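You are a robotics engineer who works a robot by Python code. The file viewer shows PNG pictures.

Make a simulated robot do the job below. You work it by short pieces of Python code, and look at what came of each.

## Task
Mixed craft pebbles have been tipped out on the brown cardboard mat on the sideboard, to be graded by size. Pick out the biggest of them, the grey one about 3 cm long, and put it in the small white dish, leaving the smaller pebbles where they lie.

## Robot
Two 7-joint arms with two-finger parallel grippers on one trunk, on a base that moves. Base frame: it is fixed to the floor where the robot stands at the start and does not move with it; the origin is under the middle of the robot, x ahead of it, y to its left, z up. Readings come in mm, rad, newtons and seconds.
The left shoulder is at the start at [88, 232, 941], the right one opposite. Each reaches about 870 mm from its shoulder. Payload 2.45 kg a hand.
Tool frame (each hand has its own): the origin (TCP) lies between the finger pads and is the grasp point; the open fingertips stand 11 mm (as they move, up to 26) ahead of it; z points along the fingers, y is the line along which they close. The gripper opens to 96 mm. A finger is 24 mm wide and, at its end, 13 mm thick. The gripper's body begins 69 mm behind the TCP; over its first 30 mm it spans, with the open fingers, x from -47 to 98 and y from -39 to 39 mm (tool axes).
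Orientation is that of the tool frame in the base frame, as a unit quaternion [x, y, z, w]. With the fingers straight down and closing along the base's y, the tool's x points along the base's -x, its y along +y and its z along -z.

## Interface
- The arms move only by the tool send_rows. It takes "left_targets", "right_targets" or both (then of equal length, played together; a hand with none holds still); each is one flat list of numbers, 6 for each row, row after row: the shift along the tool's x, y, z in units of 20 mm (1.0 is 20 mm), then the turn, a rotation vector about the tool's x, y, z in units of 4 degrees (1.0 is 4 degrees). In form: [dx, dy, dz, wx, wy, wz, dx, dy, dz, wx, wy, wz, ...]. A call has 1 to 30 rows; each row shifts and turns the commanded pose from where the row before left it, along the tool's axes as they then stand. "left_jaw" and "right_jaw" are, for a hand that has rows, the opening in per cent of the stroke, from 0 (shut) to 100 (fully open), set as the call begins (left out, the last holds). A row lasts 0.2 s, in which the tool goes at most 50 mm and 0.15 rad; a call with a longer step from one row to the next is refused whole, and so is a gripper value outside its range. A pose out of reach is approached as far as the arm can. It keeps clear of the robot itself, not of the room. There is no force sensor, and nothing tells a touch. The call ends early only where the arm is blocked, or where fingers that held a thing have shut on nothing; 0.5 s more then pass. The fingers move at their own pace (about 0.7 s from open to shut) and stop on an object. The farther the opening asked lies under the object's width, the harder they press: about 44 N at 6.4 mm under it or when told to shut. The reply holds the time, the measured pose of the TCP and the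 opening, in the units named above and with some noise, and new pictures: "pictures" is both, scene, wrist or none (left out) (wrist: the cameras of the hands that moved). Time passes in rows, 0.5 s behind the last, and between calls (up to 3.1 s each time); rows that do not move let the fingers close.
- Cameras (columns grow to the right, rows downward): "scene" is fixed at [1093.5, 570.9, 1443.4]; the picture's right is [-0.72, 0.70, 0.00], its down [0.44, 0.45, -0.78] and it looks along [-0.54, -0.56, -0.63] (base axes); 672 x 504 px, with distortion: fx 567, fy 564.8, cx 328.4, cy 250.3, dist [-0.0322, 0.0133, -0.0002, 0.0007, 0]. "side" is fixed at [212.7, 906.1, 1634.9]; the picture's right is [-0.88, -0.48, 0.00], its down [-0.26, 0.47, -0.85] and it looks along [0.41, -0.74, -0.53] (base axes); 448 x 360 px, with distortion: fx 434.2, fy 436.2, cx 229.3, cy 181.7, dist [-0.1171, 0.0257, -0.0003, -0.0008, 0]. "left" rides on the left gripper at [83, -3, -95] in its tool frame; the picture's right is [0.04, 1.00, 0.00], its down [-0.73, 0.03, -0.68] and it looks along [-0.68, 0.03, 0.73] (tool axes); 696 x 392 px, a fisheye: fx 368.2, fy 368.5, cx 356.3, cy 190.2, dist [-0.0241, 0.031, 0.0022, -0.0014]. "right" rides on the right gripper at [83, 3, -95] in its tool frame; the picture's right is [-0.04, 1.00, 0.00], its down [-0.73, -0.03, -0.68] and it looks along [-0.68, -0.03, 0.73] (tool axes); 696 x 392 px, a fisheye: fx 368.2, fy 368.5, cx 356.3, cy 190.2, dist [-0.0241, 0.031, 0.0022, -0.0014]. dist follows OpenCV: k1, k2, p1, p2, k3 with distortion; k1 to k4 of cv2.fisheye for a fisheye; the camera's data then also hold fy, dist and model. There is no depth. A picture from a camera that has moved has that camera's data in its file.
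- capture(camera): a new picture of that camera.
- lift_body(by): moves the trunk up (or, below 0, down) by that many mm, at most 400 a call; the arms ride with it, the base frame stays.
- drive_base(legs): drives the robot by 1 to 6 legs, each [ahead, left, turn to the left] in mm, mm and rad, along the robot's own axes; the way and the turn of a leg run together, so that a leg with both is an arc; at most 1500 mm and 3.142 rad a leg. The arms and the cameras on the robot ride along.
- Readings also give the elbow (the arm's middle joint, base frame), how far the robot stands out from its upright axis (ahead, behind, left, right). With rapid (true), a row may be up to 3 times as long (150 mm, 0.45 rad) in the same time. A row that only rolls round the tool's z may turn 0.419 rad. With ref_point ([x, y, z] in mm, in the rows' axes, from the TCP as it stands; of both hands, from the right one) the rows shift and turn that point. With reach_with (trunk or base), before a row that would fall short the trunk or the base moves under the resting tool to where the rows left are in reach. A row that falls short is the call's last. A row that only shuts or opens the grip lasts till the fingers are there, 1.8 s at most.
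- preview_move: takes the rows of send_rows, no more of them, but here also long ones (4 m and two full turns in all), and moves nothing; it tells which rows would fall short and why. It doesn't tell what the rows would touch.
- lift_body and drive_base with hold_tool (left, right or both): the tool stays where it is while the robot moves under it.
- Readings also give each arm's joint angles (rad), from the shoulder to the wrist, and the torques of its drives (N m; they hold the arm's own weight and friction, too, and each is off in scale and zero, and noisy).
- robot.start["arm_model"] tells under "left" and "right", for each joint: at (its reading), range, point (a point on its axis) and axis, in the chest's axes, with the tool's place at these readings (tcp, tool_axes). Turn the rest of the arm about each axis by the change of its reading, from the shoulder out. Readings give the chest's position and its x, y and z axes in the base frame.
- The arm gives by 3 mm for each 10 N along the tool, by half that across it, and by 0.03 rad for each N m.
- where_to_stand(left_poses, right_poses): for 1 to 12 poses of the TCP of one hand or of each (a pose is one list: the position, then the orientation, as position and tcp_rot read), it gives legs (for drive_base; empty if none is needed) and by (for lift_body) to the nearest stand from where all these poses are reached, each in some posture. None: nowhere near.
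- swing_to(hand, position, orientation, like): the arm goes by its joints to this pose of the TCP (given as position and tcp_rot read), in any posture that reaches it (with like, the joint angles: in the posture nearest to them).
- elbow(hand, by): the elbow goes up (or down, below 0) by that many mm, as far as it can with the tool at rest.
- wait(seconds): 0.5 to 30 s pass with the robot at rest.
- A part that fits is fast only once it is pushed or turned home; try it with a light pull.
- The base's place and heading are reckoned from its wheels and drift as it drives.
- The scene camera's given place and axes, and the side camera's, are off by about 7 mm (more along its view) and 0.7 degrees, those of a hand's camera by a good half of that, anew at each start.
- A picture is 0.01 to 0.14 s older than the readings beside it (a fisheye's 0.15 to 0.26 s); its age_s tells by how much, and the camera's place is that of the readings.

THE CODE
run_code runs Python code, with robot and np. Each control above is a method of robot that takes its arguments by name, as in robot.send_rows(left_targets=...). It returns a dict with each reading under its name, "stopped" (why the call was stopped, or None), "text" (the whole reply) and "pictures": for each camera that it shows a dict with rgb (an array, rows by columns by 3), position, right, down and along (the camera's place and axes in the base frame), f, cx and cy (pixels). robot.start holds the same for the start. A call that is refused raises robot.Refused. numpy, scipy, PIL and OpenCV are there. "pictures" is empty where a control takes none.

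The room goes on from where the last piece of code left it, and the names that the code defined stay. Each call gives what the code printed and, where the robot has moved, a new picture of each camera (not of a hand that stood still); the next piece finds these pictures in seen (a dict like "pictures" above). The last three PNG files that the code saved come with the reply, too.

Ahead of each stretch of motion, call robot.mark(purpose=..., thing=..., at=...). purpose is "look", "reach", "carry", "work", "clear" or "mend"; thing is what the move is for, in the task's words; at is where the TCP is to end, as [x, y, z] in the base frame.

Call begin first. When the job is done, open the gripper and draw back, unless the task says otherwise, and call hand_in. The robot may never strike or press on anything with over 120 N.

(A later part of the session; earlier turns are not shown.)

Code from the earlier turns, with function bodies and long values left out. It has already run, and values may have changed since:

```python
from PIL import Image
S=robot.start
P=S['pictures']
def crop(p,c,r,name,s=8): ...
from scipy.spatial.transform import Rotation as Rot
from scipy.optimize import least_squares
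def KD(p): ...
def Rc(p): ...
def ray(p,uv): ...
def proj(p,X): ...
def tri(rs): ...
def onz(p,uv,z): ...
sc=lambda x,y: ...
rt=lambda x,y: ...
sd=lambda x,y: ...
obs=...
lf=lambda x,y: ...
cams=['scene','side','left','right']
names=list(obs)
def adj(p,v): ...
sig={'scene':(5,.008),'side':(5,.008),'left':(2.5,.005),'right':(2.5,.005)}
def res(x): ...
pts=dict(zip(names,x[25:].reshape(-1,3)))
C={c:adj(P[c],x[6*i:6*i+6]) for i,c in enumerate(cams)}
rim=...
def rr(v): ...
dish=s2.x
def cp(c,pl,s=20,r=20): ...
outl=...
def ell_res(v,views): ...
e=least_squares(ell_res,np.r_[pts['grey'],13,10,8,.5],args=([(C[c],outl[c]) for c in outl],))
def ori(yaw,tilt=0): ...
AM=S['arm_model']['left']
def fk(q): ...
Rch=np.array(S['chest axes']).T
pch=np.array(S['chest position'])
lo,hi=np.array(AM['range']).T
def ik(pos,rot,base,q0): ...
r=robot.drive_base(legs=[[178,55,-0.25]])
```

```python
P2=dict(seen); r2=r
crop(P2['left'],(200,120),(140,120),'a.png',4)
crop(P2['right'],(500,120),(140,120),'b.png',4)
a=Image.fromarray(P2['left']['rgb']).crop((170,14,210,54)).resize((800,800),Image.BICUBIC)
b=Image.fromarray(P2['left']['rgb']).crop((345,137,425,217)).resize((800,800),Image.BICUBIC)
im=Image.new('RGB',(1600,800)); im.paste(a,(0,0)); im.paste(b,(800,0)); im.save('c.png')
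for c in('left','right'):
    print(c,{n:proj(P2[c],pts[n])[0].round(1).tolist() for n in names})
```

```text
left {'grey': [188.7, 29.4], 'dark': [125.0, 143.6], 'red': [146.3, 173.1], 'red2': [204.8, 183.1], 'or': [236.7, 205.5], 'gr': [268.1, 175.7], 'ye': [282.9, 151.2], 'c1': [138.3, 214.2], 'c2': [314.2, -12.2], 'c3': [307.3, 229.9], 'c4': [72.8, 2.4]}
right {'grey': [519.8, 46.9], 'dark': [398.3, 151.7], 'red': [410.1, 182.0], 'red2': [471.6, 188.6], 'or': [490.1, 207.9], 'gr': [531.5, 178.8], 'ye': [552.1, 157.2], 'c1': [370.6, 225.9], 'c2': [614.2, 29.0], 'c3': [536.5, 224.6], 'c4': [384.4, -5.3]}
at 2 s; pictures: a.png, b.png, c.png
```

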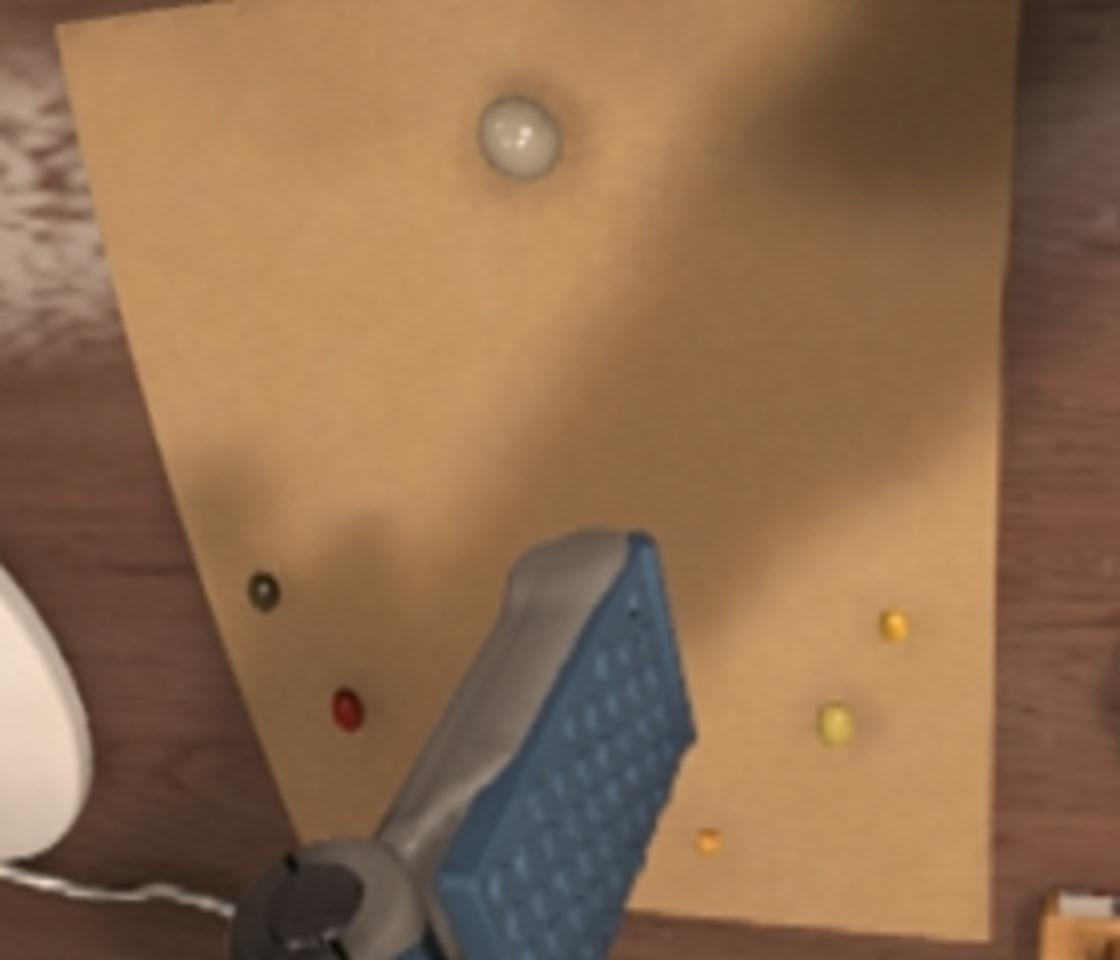

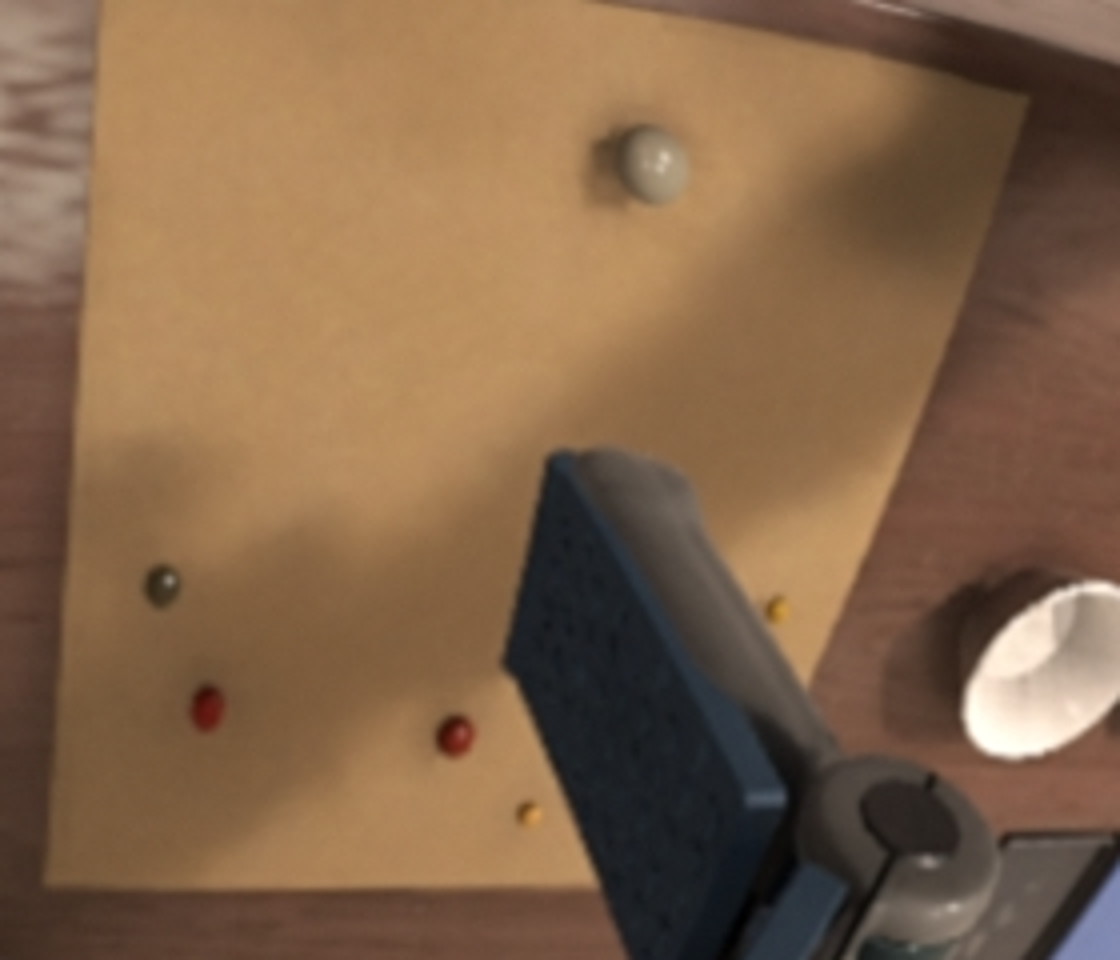

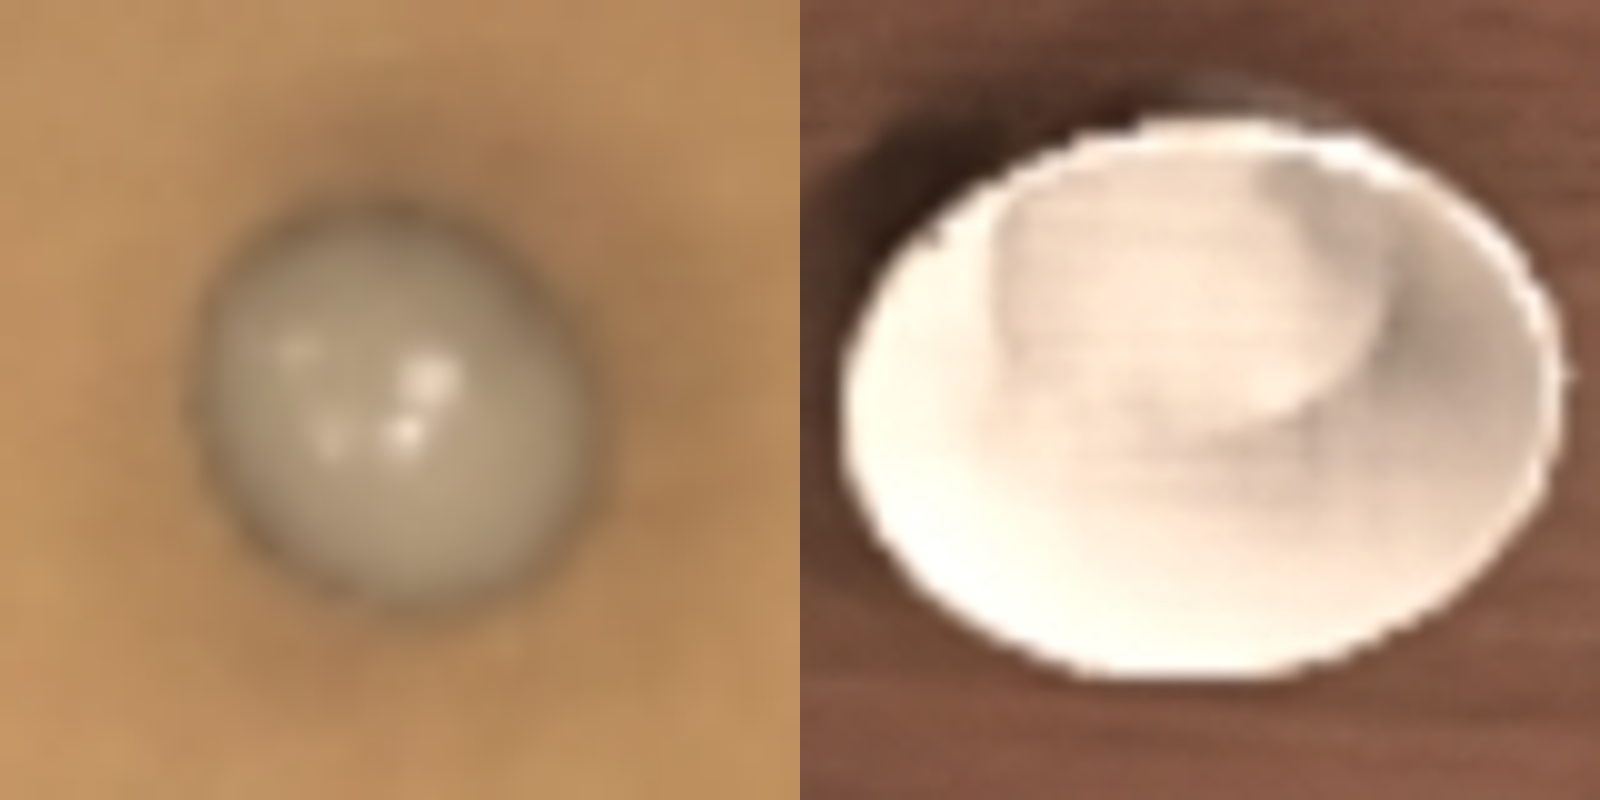

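```python
V={c:(c,P[c],True) for c in cams}; V['l2']=('left',P2['left'],False); V['r2']=('right',P2['right'],False)
l2=lambda x,y:(60+x/4-.5,y/4-.5); r2_=lambda x,y:(360+x/4-.5,y/4-.5)
for n,uv in dict(grey=(519.5,137.5),dark=(263,591),red=(348,709),ye=(894,625),gr=(835,724),c3=(989,941),c4=(56,24),**{'or':(708,841)}).items(): obs[n]['l2']=l2(*uv)
for n,uv in dict(grey=(652,165),dark=(162,585),red=(207,708),red2=(455,736),c1=(44,886),c2=(1030,96),**{'or':(528,813)}).items(): obs[n]['r2']=r2_(*uv)
def mk(p,m,w,odo):
    R=Rc(p); t=p['position']+R@m[:3]+w[:3]; R=Rot.from_rotvec(w[3:]).as_matrix()@R@Rot.from_rotvec(m[3:]).as_matrix()
    if odo is not None:
        Z=Rot.from_euler('z',odo[2]).as_matrix(); R=Z@R; t=Z@t+[odo[0],odo[1],0]
    q=dict(p); q['position']=t; q['right'],q['down'],q['along']=R.T; return q
def BA():
    vs=list(V); nv=len(vs); k=28+6*nv
    def cam(x): return {v:mk(V[v][1],x[6*cams.index(V[v][0]):][:6],x[28+6*i:][:6],x[25:28] if V[v][2] else None) for i,v in enumerate(vs)}
    def res(x):
        r=[]; C=cam(x)
        for i,c in enumerate(cams): r+=list(x[6*i:6*i+3]/sig[c][0])+list(x[6*i+3:6*i+6]/sig[c][1])
        r+=list(x[25:28]/[4,4,.006]); r+=list((x[28:k].reshape(-1,6)/[.5,.5,.5,.0012,.0012,.0012]).ravel())
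        X=dict(zip(names,x[k:].reshape(-1,3)))
        for v in vs:
            ns=[n for n in names if v in obs[n]]
            r+=list(((proj(C[v],[X[n] for n in ns])-np.array([obs[n][v] for n in ns]))/.35).ravel())
        r+=[(X[n][2]-x[24])/.3 for n in names if n[0]=='c']
        return np.array(r)
    s=least_squares(res,np.r_[np.zeros(24),820,np.zeros(3+6*nv),np.concatenate([pts[n] for n in names])],x_scale='jac'); x=s.x
    sg=np.sqrt(np.diag(np.linalg.inv(s.jac.T@s.jac)))
    np.set_printoptions(suppress=True); print('cost',s.cost,'mat z',x[24],sg[24],'odo',x[25:28]); print(x[:24].reshape(4,6).round(4))
    X=dict(zip(names,x[k:].reshape(-1,3))); print('grey',X['grey'].round(1),sg[k:k+3].round(1)); return cam(x),X,x
C,pts,xBA=BA()
outl['l2']=cp((190,34),[(190,380),(240,255),(370,197),(520,265),(600,430),(555,560),(430,618),(265,550)])
e=least_squares(ell_res,np.r_[pts['grey'],13,10,8,.5],args=([(C[c],outl[c]) for c in outl],)); print(e.x.round(2),np.degrees(e.x[6]),np.std(e.fun))
dl=lambda x,y:(345+(x-800)/10-.5,137+y/10-.5)
rim['l2']=[dl(*u) for u in[(840,410),(910,250),(1210,118),(1460,195),(1565,380),(1470,590),(1180,683),(940,605)]]
s2=least_squares(rr,dish); dish=s2.x; print('rim',dish.round(1),s2.fun.round(1))
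flo={'l2':[dl(*u) for u in[(995,280),(1385,270),(1210,432),(1330,385),(1020,355)]],'scene':[sc(549,750),sc(575,700),sc(635,676),sc(697,715),sc(680,690)]}
s3=least_squares(lambda v:[np.linalg.norm(onz(C[c],uv,v[2])[:2]-v[:2])-v[3] for c in flo for uv in flo[c]],[890,146,825,25]); print('floor',s3.x.round(1),s3.fun.round(1))
```

```text
cost 16.17396998689069 mat z 820.5108209859955 2.6360320937878137 odo [-0.87545849  4.64506478 -0.00575957]
[[ 2.7816  0.7749 -0.0678  0.0005 -0.0061  0.0023]
 [ 3.8566 -1.3727  0.2814 -0.0035  0.0103 -0.0014]
 [ 0.905  -1.8003 -0.9068  0.0093 -0.0036  0.0004]
 [-0.4679  2.9227  2.0716 -0.0089 -0.0028  0.002 ]]
grey [672.7 -15.4 828.8] [1.9 1.9 2.6]
[672.57 -15.42 828.61  12.01  10.21   9.76   0.41] 23.228308468380995 0.33718209614157446
rim [889.5 145.5 847.5  43. ] [-1.5 -0.8 -0.5  1.5 -1.2  0.7 -1.3 -0.2 -0.5  0.1 -0.1  0.4 -0.2  0.4
 -0.1 -0.7  1.2 -0.7  2.2 -2.1 -0.8  1.4  2.9  2.  -0.5 -0.6  0.3 -0.3
 -0.6  0.3 -0.3 -0.4]
floor [889.1 145.5 822.1  24. ] [ 0.  -0.5  0.2  0.2 -0.2  0.4 -0.5  0.1  0.2  0.2]
at 2 s; pictures: none, as the robot has not moved
```

```python
def rows_from(p,R,poses):
    out=[]
    for p2,R2 in poses:
        out+=list(R.inv().apply(p2-p)/20)+list(np.degrees((R.inv()*R2).as_rotvec())/4); p,R=p2,R2
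    return [float(v) for v in out]
def bez(ctrl,R0,R1,n):
    ctrl=[np.array(c,float) for c in ctrl]
    def B(t):
        c=ctrl
        while len(c)>1: c=[(1-t)*a+t*b for a,b in zip(c,c[1:])]
        return c[0]
    T=np.linspace(0,1,200); L=np.r_[0,np.cumsum(np.linalg.norm(np.diff([B(t) for t in T],axis=0),axis=1))]
    w=(R0.inv()*R1).as_rotvec(); out=[]
    for i in range(1,n+1):
        u=i/n; s=3*u*u-2*u**3; out.append((B(np.interp(s*L[-1],L,T)),R0*Rot.from_rotvec(w*s)))
    return out
cur=(np.array(r['left_position']),Rot.from_quat(r['left_tcp_rot']))
path=bez([cur[0],[674,-8,985],[672.6,-15.4,893]],cur[1],ori(23),11)
rows=rows_from(*cur,path)
pv=robot.preview_move(left_targets=rows); print(pv['text'])
```

```text
every row is in reach
at 2 s; pictures: scene, side
```

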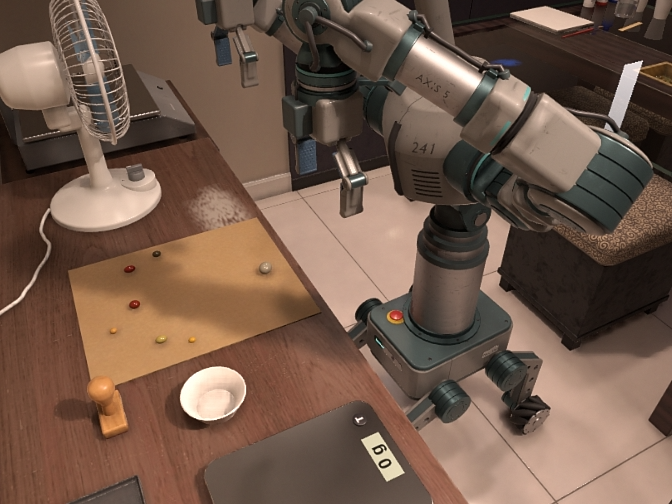

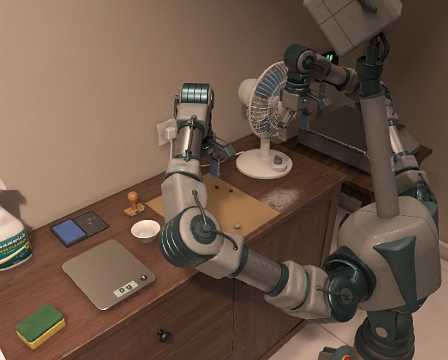

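```python
robot.mark(purpose="reach",thing="the biggest grey pebble",at=[672.6,-15.4,848])
r=robot.send_rows(left_targets=rows,left_jaw=42,pictures="both"); cur=path[-1]; print(r['text'])
```

```text
clock: 5.2
left_position: [670.5, -17.9, 894.2]
left_tcp_rot: [-0.197, 0.98, 0.001, 0.002]
left_finger_gap: 39.7
left_joint angles: [2.557, 0.464, -1.892, 1.813, 2.124, -1.447, 1.868]
left_joint torques: [16.0, 0.35, 7.21, -4.91, 0.14, 0.0, 0.04]
left_elbow: [607.5, 294.9, 1128.4]
right_position: [580.6, -177.6, 1099.5]
right_tcp_rot: [0.125, 0.992, 0.0, -0.001]
right_finger_gap: 96.4
right_joint angles: [2.641, 0.471, -1.447, 1.518, -0.887, 2.009, -1.894]
right_joint torques: [15.06, -0.31, 6.46, -4.17, 0.02, -0.05, 0.02]
right_elbow: [402.3, -395.6, 1159.1]
left joints allow a turn about the tool's z of: [5.061, -1.396]
trunk travel left (down, up): [-114.0, 453.0]
robot x, y, heading: [177.3, 31.0, -0.253]
stands out: [536.0, 307.0, 429.0, 432.0]
chest position: [253.3, 15.3, 947.4]
chest axes: [[0.913, -0.2337, -0.3345], [0.248, 0.9688, 0.0001], [0.3241, -0.083, 0.9424]]
at 5 s; pictures: scene, left, side
```

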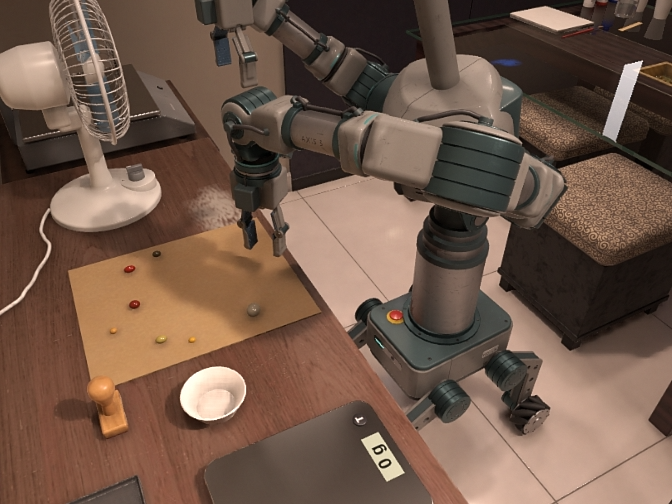

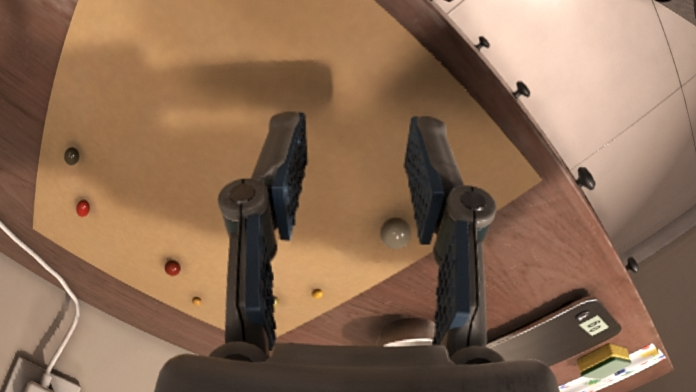

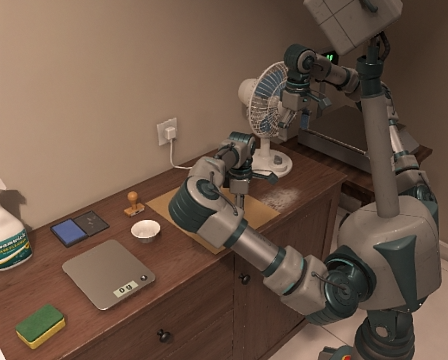

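```python
P3=dict(seen)
ca=robot.capture(camera='left'); cb=robot.capture(camera='scene'); print(ca['text'])
P3b={'left':ca['pictures']['left'],'scene':cb['pictures']['scene']}
def tile(items,name,s=20,r=20):
    im=Image.new('RGB',(2*r*s*len(items),2*r*s))
    for i,(p,c) in enumerate(items): im.paste(Image.fromarray(p['rgb']).crop((c[0]-r,c[1]-r,c[0]+r,c[1]+r)).resize((2*r*s,2*r*s),Image.BICUBIC),(2*r*s*i,0))
    im.save(name)
tile([(P3['left'],(395,233)),(P3b['left'],(395,233))],'a.png')
tile([(P3['scene'],(253,310)),(P3b['scene'],(253,310))],'b.png')
Image.fromarray(P3b['left']['rgb']).crop((20,100,560,350)).resize((1620,750),Image.BICUBIC).save('c.png')
```

```text
taken
at 5 s; pictures: a.png, b.png, c.png
```

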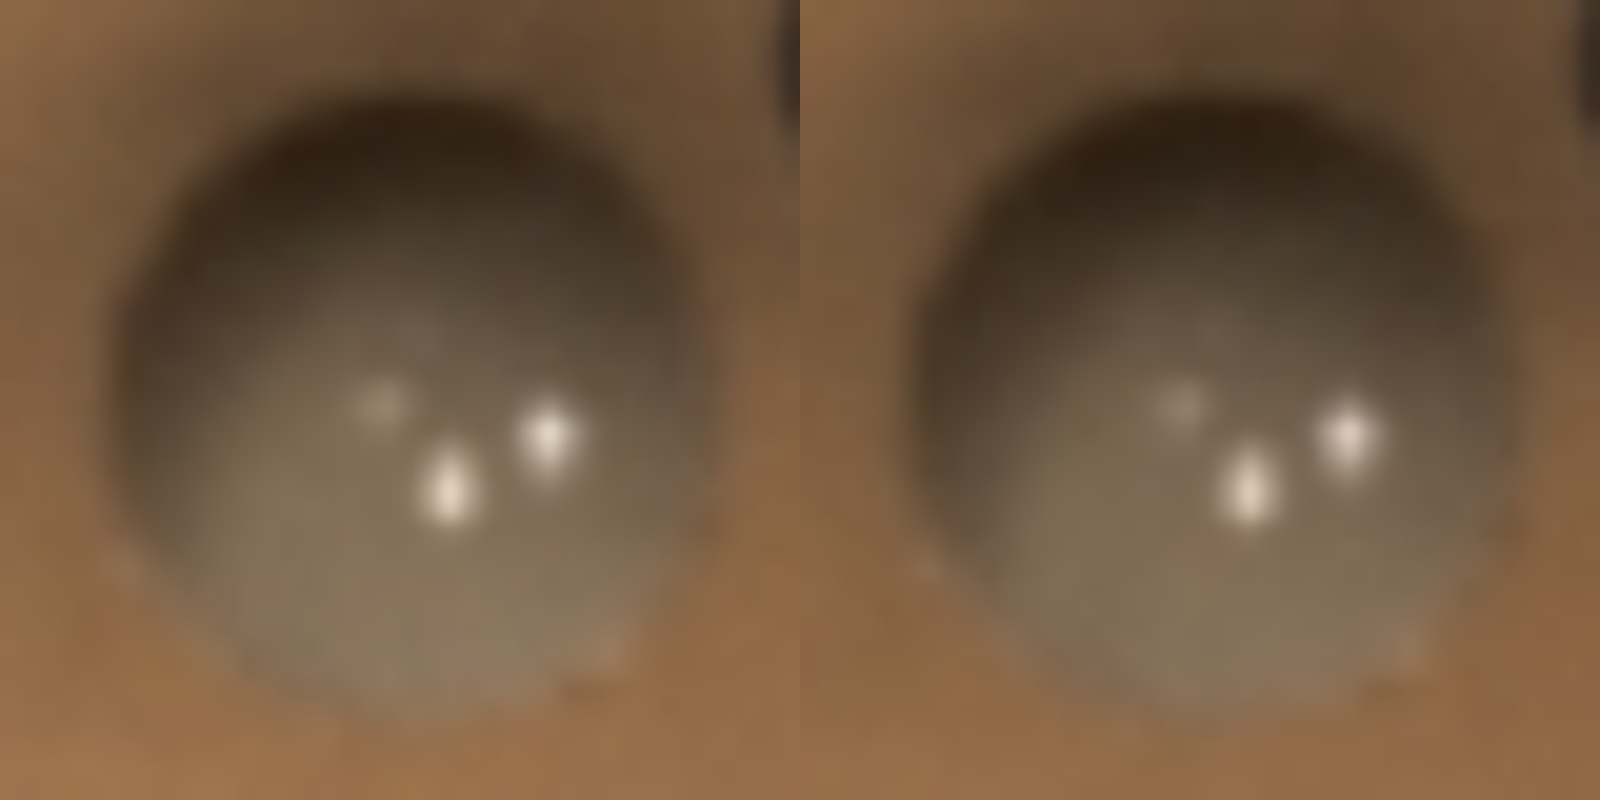

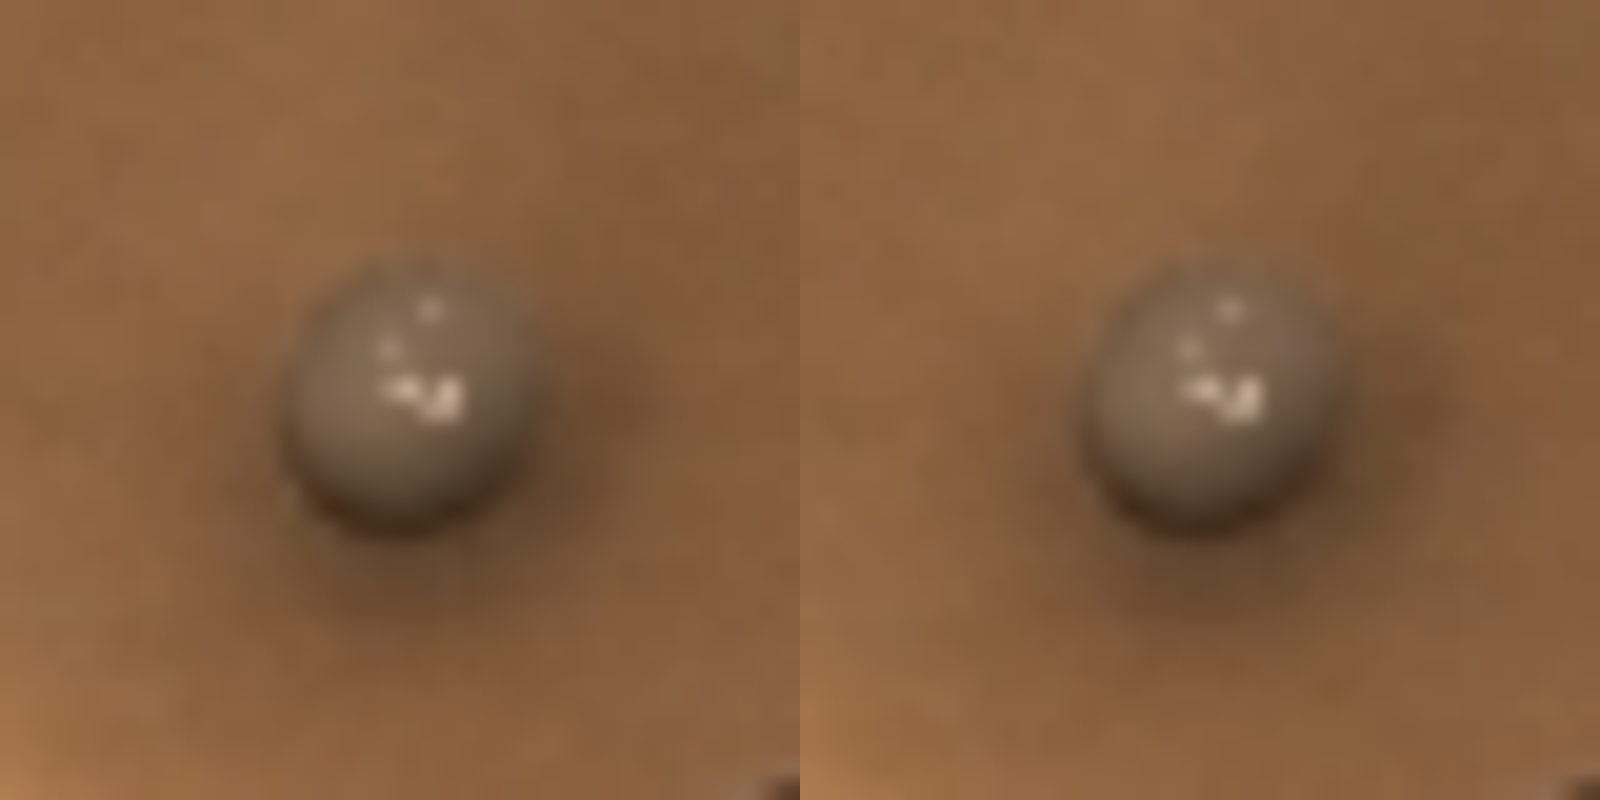

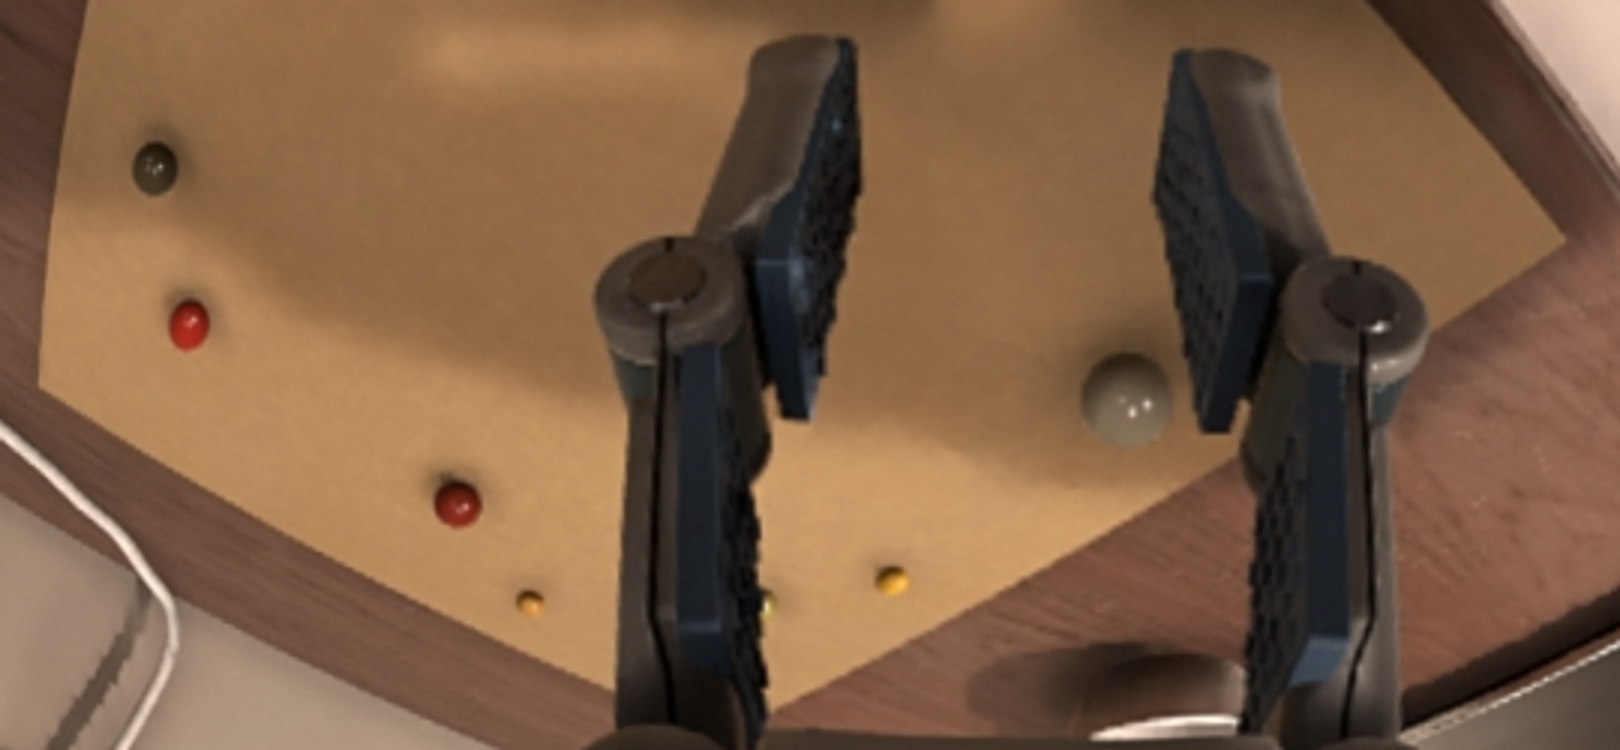

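```python
l3=lambda x,y:(20+x/3-.5,100+y/3-.5)
V['l3']=('left',P3b['left'],False)
for n,uv in dict(dark=(155,168),red=(189,325),red2=(458,504),ye=(892,580),c1=(38,385),c2=(1567,240),**{'or':(530,603)}).items(): obs[n]['l3']=l3(*uv)
obs['g2']={'l3':cp((395,233),[(413,404)])[0],'scene':cp((253,310),[(412,400)])[0]}; names=list(obs)
pts['g2']=onz(C['scene'],obs['g2']['scene'],829)
C,pts,xBA=BA(); print(pts['g2'])
o2={'l3':cp((395,233),[(108,400),(190,190),(410,88),(625,180),(718,400),(630,625),(420,718),(200,625)]),'scene':cp((253,310),[(282,420),(315,310),(420,262),(510,305),(542,385),(500,495),(395,540),(315,505)])}
e2=least_squares(lambda v:ell_res(v,[(C[c],o2[c]) for c in o2])+list((v[3:6]-e.x[3:6])*.5),np.r_[pts['g2'],12,10,9.5,.5]); print(e2.x.round(2),np.degrees(e2.x[6]),np.std(e2.fun))
s2=least_squares(rr,dish); dish=s2.x; print('rim',dish.round(1))
s3=least_squares(lambda v:[np.linalg.norm(onz(C[c],uv,v[2])[:2]-v[:2])-v[3] for c in flo for uv in flo[c]],[890,146,825,25]); print('floor',s3.x.round(1))
print(P3['left']['position'],P3b['left']['position'],r['pictures']['left']['position'],{k:v for k,v in ca.items() if k!='pictures'})
pt=np.array(r['left_position']); Rt=Rot.from_quat(r['left_tcp_rot'])
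def tooly(p,uv,y):
    o,d=ray(p,uv); o=Rt.inv().apply(o-pt); d=Rt.inv().apply(d); return (o+d*(y-o[1])/d[1]).round(1)
for a,b in[((856,42),(1174,54)),((862,185),(1150,197)),((788,262),(1238,279)),((811,418),(1200,432))]:
    print(tooly(C['l3'],l3(*a),-19.9),tooly(C['l3'],l3(*b),19.9))
```

```text
cost 17.47382123322252 mat z 821.167227603485 2.136116261752364 odo [-0.23249094  4.21822251 -0.005724  ]
[[ 3.0615  0.6228 -0.7208  0.0002 -0.0057  0.0017]
 [ 4.0873 -1.2689  0.1478 -0.0035  0.0095 -0.0016]
 [ 1.6605 -1.7488 -0.6806  0.0085 -0.003  -0.0002]
 [ 0.6736  3.3236  2.4257 -0.0096 -0.0022  0.0017]]
grey [673.5 -14.5 829.5] [1.3 1.3 2.1]
[749.43830706  49.13861256 828.99515525]
[749.46  49.21 829.04  11.59   9.94   9.54   0.68] 38.98499973898815 0.10783866745443971
rim [890.2 146.3 848.2  43. ]
floor [889.7 146.3 822.7  24. ]
[596.8 -51.7 988.7] [596.8 -51.7 988.7] [596.8 -51.7 988.7] {'stopped': None, 'text': 'taken', 'taken': ''}
[  4.  -19.9  40.1] [19.3 19.9 13.7]
[-20.3 -19.9  38.5] [-3.2 19.9 15.9]
[ 12.  -19.9 -15.4] [ 23.   19.9 -28.2]
[-12.1 -19.9 -14.7] [  3.3  19.9 -28.1]
at 5 s; pictures: none, as the robot has not moved
```

```python
def pair(p,a,b,gap):
    f=lambda v:np.r_[proj(p,pt+Rt.apply(v-[0,gap/2,0]))[0]-a,proj(p,pt+Rt.apply(v+[0,gap/2,0]))[0]-b]
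    s=least_squares(f,np.zeros(3)+1.); return s.x.round(1),s.fun.round(1)
for a,b in[((856,42),(1174,54)),((862,185),(1150,197)),((788,262),(1238,279)),((811,418),(1200,432))]:
    print(pair(C['l3'],l3(*a),l3(*b),39.7),pair(P3b['left'],l3(*a),l3(*b),39.7))
print(Rt.inv().apply(P3b['left']['position']-pt),Rt.inv().apply(C['l3']['position']-pt))
from PIL import ImageDraw
im=Image.fromarray(P3b['scene']['rgb']).crop((225,195,305,275)).resize((960,960),Image.BICUBIC); d=ImageDraw.Draw(im)
for y in(-19.9,19.9,32.9):
  for xx in(-12,12):
    u=(proj(C['scene'],pt+Rt.apply([xx,y,25]))[0]+.5-[225,195])*12; d.ellipse([u[0]-3,u[1]-3,u[0]+3,u[1]+3],fill='lime')
im.save('a.png')
```

```text
(array([13. ,  2.1, 24.6]), array([-0. ,  0.2,  0. , -0.2])) (array([10. ,  0.9, 23.2]), array([-0. ,  0.2,  0. , -0.2]))
(array([-10.3,   1.8,  25.4]), array([-0. ,  0.5,  0. , -0.5])) (array([-13.3,   0.6,  23.7]), array([-0. ,  0.5,  0. , -0.5]))
(array([ 18.4,   1.7, -22.8]), array([-0. ,  0.6,  0. , -0.7])) (array([ 15.9,   0.3, -24.2]), array([-0. ,  0.7,  0. , -0.7]))
(array([ -3.1,   1.8, -22.5]), array([-0. ,  0.7,  0. , -0.7])) (array([ -5.7,   0.4, -24. ]), array([-0. ,  0.7,  0. , -0.7]))
[ 80.62745658  -2.58381528 -94.85208034] [ 82.54981029  -0.90814521 -94.06255971]
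at 5 s; pictures: a.png
```

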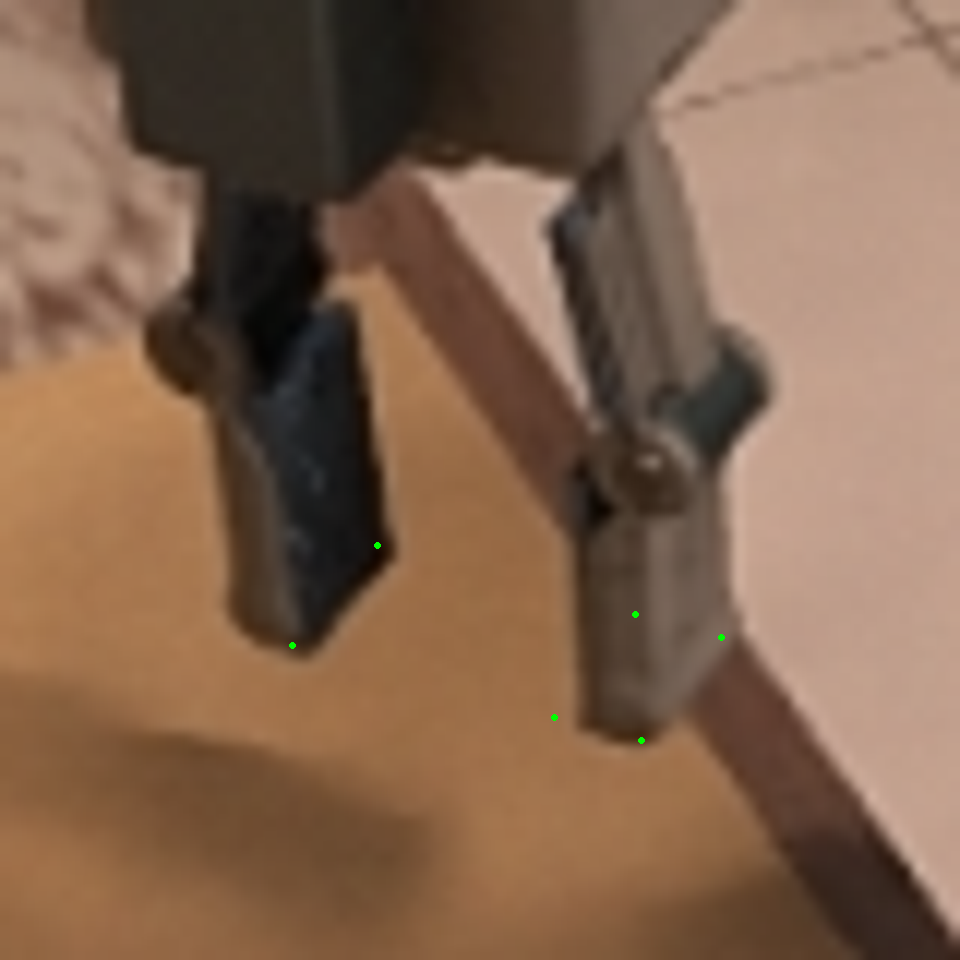

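```python
tip=pt+Rt.apply([1.3,2.0,25]); off=tip-cur[0]; print(tip,off)
g=np.array([749.5,49.2,824.7])-off
path=bez([cur[0],[g[0]-8,g[1]-6,893],[g[0],g[1],888],g],cur[1],ori(33),9)
robot.mark(purpose="reach",thing="the biggest grey pebble",at=[750.5,48.5,849.5])
r=robot.send_rows(left_targets=rows_from(*cur,path),pictures="both"); cur=path[-1]; print(r['text'])
```

```text
[668.61635706 -16.48895372 869.19698343] [ -3.98364294  -1.08895372 -23.80301657]
clock: 7.5
left_position: [753.1, 50.1, 848.4]
left_tcp_rot: [-0.284, 0.959, 0.001, 0.0]
left_finger_gap: 39.7
left_joint angles: [2.482, 0.606, -2.004, 1.721, 2.016, -1.433, 1.808]
left_joint torques: [17.34, -1.97, 7.65, -4.16, 0.12, -0.02, 0.05]
left_elbow: [613.7, 341.3, 1090.4]
right_position: [580.8, -177.1, 1099.5]
right_tcp_rot: [0.125, 0.992, -0.001, -0.001]
right_finger_gap: 96.4
right_joint angles: [2.646, 0.469, -1.445, 1.515, -0.885, 2.012, -1.894]
right_joint torques: [15.48, -0.4, 6.21, -3.3, 0.07, -0.04, 0.05]
right_elbow: [404.2, -397.2, 1159.7]
left joints allow a turn about the tool's z of: [4.887, -1.396]
trunk travel left (down, up): [-114.0, 453.0]
robot x, y, heading: [177.3, 31.0, -0.253]
stands out: [603.0, 307.0, 483.0, 431.0]
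chest position: [253.6, 14.7, 946.4]
chest axes: [[0.9119, -0.2335, -0.3376], [0.2479, 0.9688, -0.0004], [0.3272, -0.0833, 0.9413]]
at 7 s; pictures: scene, left, side
```

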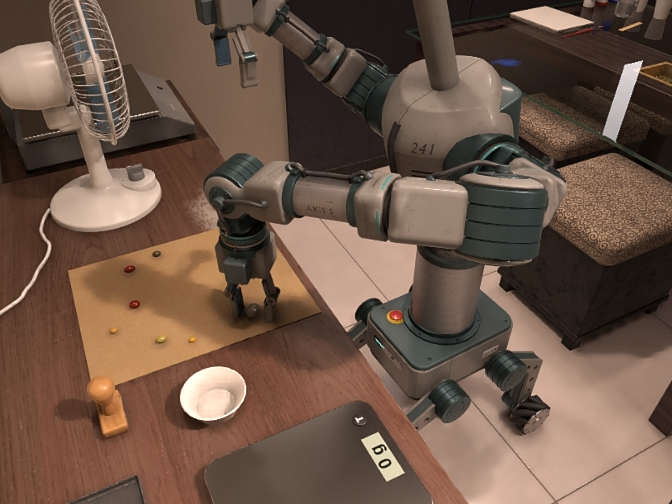

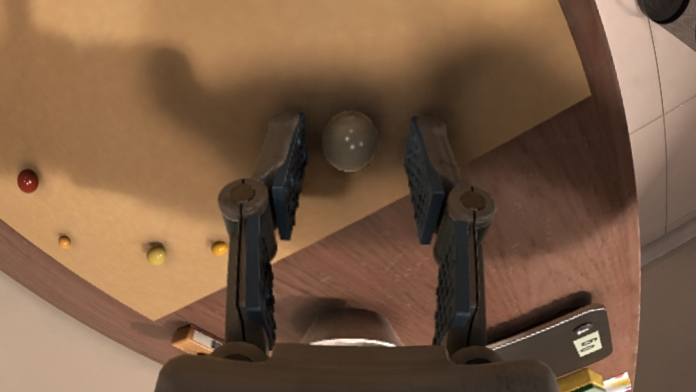

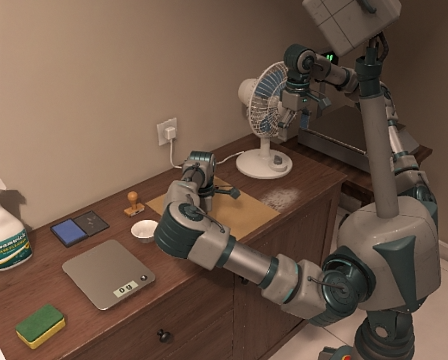

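```python
P4=dict(seen)
def bright(p,c,rr_,s,name,g=.6):
    a=(255*(p['rgb']/255.)**g).astype(np.uint8); Image.fromarray(a).crop((c[0]-rr_[0],c[1]-rr_[1],c[0]+rr_[0],c[1]+rr_[1])).resize((2*rr_[0]*s,2*rr_[1]*s),Image.BICUBIC).save(name)
bright(P4['left'],(350,150),(90,60),7,'a.png'); bright(P4['scene'],(253,305),(35,30),14,'b.png')
C4=mk(P4['left'],xBA[12:18],np.zeros(6),None)
pt=np.array(r['left_position']); Rt=Rot.from_quat(r['left_tcp_rot'])
X,er=tri([ray(C4,(349.3,140.5)),ray(C['l3'],obs['g2']['l3']),ray(C['scene'],obs['g2']['scene'])]); print(X,er,Rt.inv().apply(X-pt))
for a,b in[((856,42),(1174,54)),((862,185),(1150,197))]: print(pair(C4,l3(*a),l3(*b),39.7))
```

```text
[749.73643421  48.56448663 828.9399173 ] [1.4, 0.6, 0.8] [ 3.66834513  0.50634649 19.45900953]
(array([13.2,  2.1, 22.5]), array([-0. ,  0.2,  0. , -0.2]))
(array([-10.2,   1.8,  23.2]), array([-0. ,  0.5,  0. , -0.5]))
at 7 s; pictures: a.png, b.png
```

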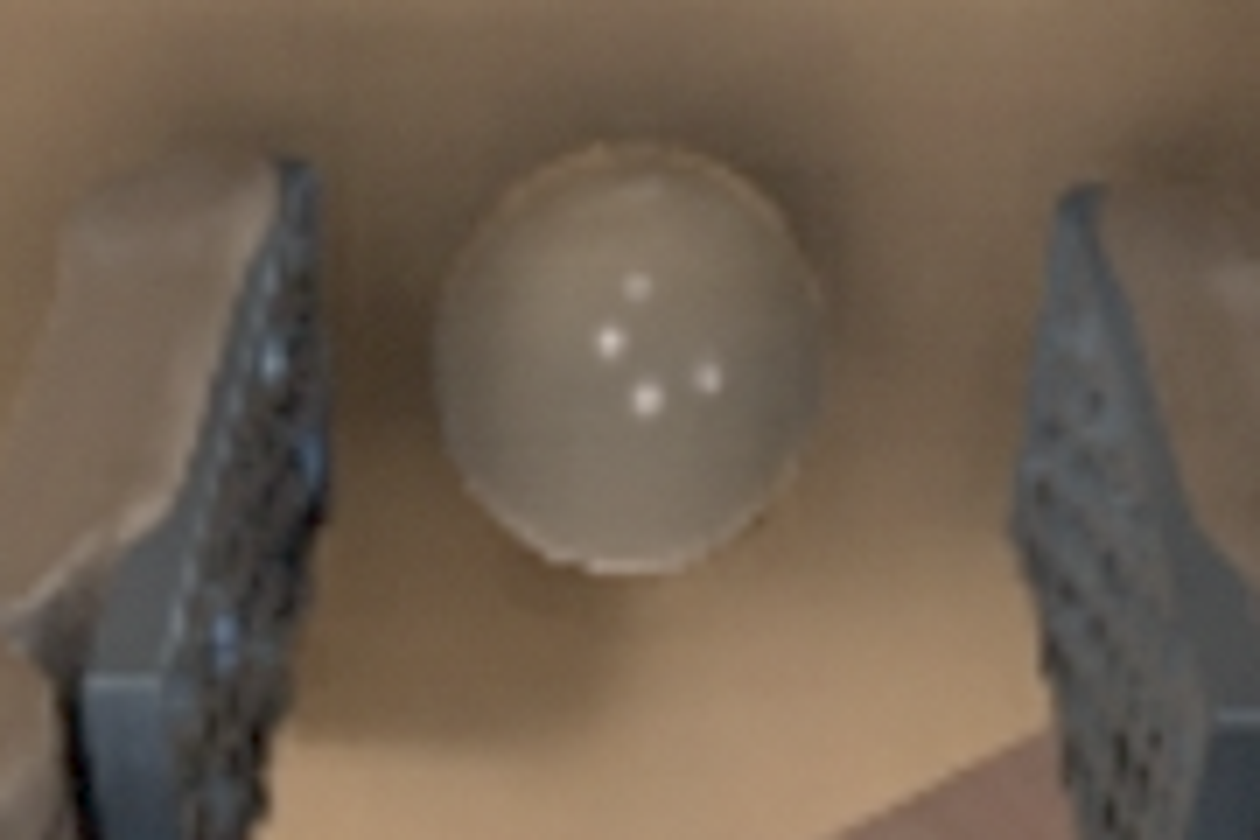

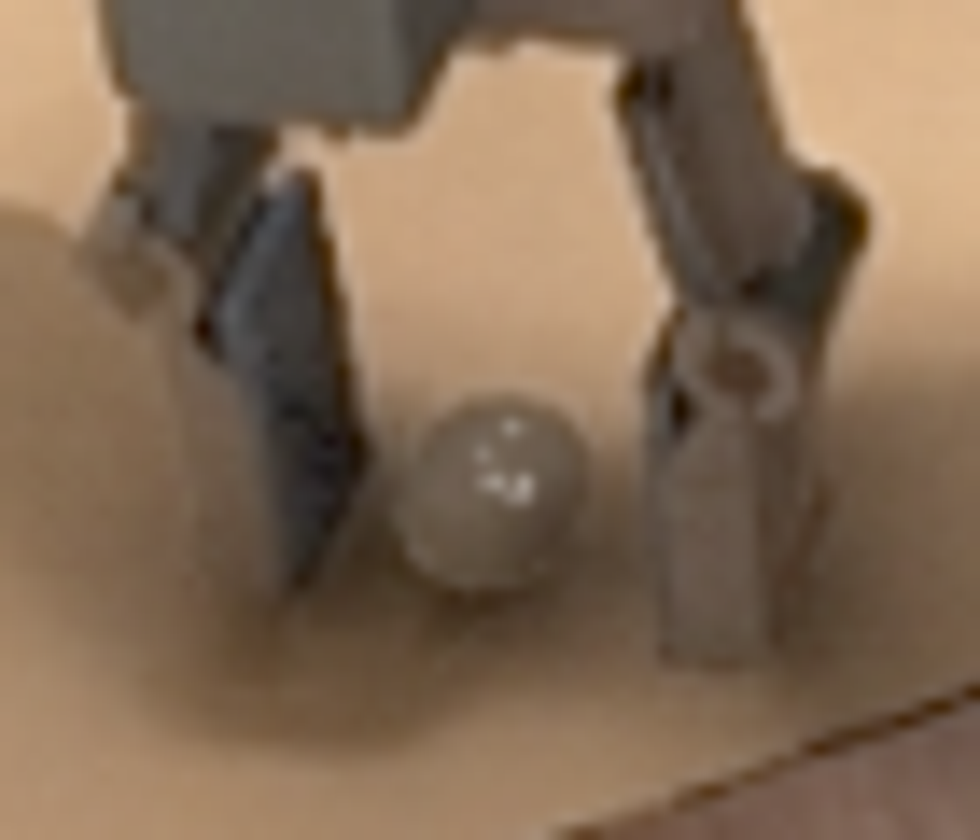

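```python
g=cur[0]+cur[1].apply([1.5,-1.5,1.5]); path=[(g,cur[1]),(g,cur[1])]
r=robot.send_rows(left_targets=rows_from(*cur,path),left_jaw=14,pictures="wrist"); cur=path[-1]; print(r['text'])
bright(r['pictures']['left'],(350,150),(90,60),7,'a.png')
```

```text
clock: 8.0
left_position: [752.8, 47.7, 850.3]
left_tcp_rot: [-0.284, 0.959, 0.001, 0.0]
left_finger_gap: 20.9
left_joint angles: [2.478, 0.599, -2.002, 1.716, 2.016, -1.431, 1.81]
left_joint torques: [15.23, -1.57, 6.22, -2.72, 0.26, -0.16, 0.02]
left_elbow: [616.8, 335.1, 1086.3]
right_position: [580.5, -177.3, 1099.5]
right_tcp_rot: [0.125, 0.992, -0.001, -0.001]
right_finger_gap: 96.4
right_joint angles: [2.644, 0.469, -1.445, 1.515, -0.885, 2.012, -1.894]
right_joint torques: [15.13, -0.52, 6.13, -3.82, 0.05, -0.04, -0.02]
right_elbow: [404.2, -397.2, 1159.7]
left joints allow a turn about the tool's z of: [4.887, -1.396]
trunk travel left (down, up): [-114.0, 453.0]
robot x, y, heading: [177.4, 30.9, -0.253]
stands out: [603.0, 307.0, 481.0, 432.0]
chest position: [253.2, 14.6, 946.5]
chest axes: [[0.912, -0.2335, -0.3371], [0.248, 0.9688, -0.0002], [0.3266, -0.0834, 0.9415]]
at 8 s; pictures: scene, left, side, a.png
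```

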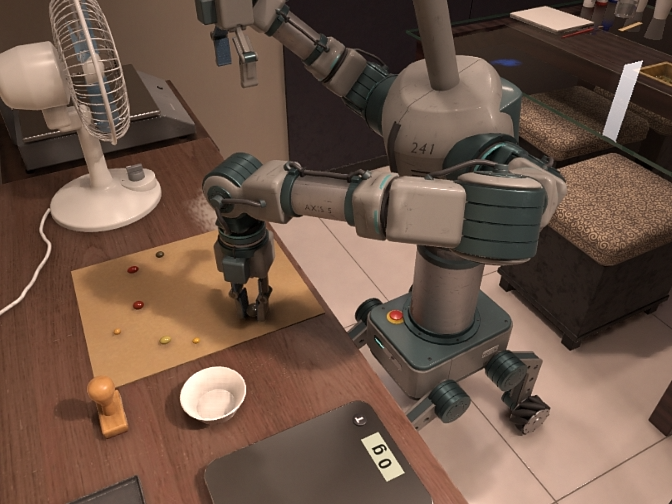

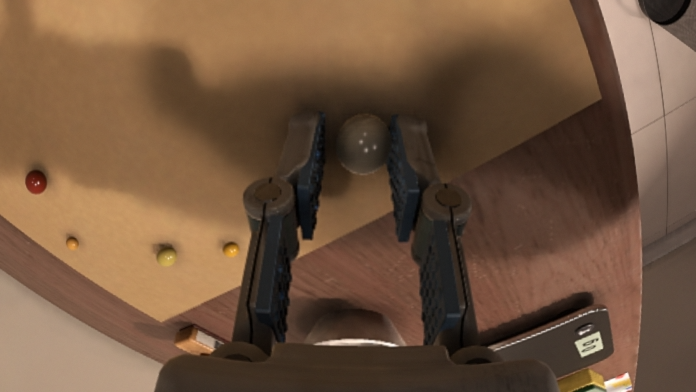

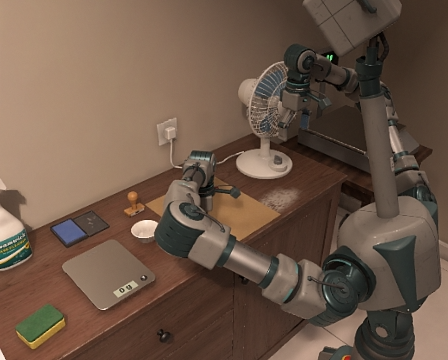

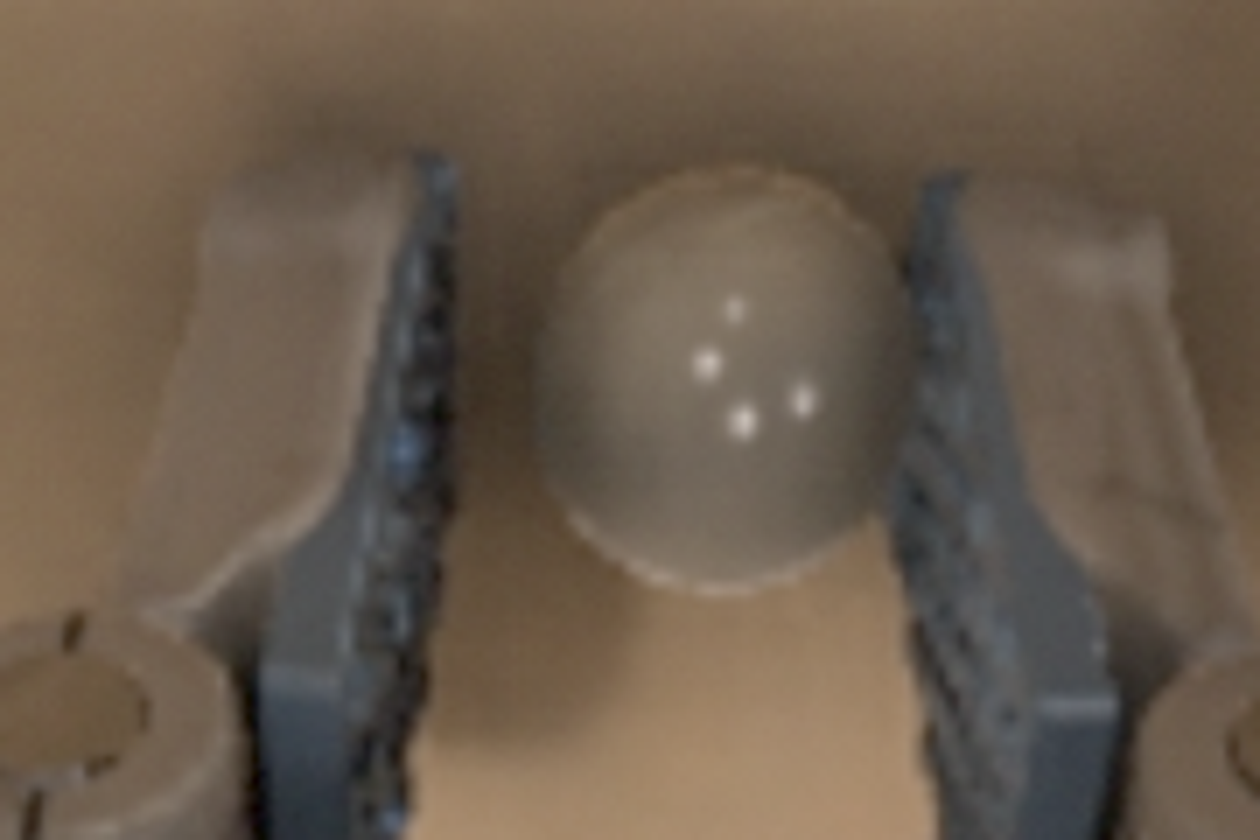

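```python
ca=robot.capture(camera='left'); cb=robot.capture(camera='scene')
print(r['pictures']['left']['age_s'],seen['left']['age_s'],ca['pictures']['left']['age_s'],ca['pictures']['left']['position'],r['pictures']['left']['position'],P4['left']['position'],cur[0])
bright(ca['pictures']['left'],(350,150),(90,60),7,'a.png'); bright(cb['pictures']['scene'],(253,305),(35,30),14,'b.png')
crop(cb['pictures']['scene'],(200,330),(140,110),'c.png',4)
```

```text
0.191 0.191 0.191 [685.1   0.9 943.4] [685.1   0.9 943.4] [686.5   3.3 945. ] [753.04259564  48.21398931 847.00301657]
at 8 s; pictures: a.png, b.png, c.png
```

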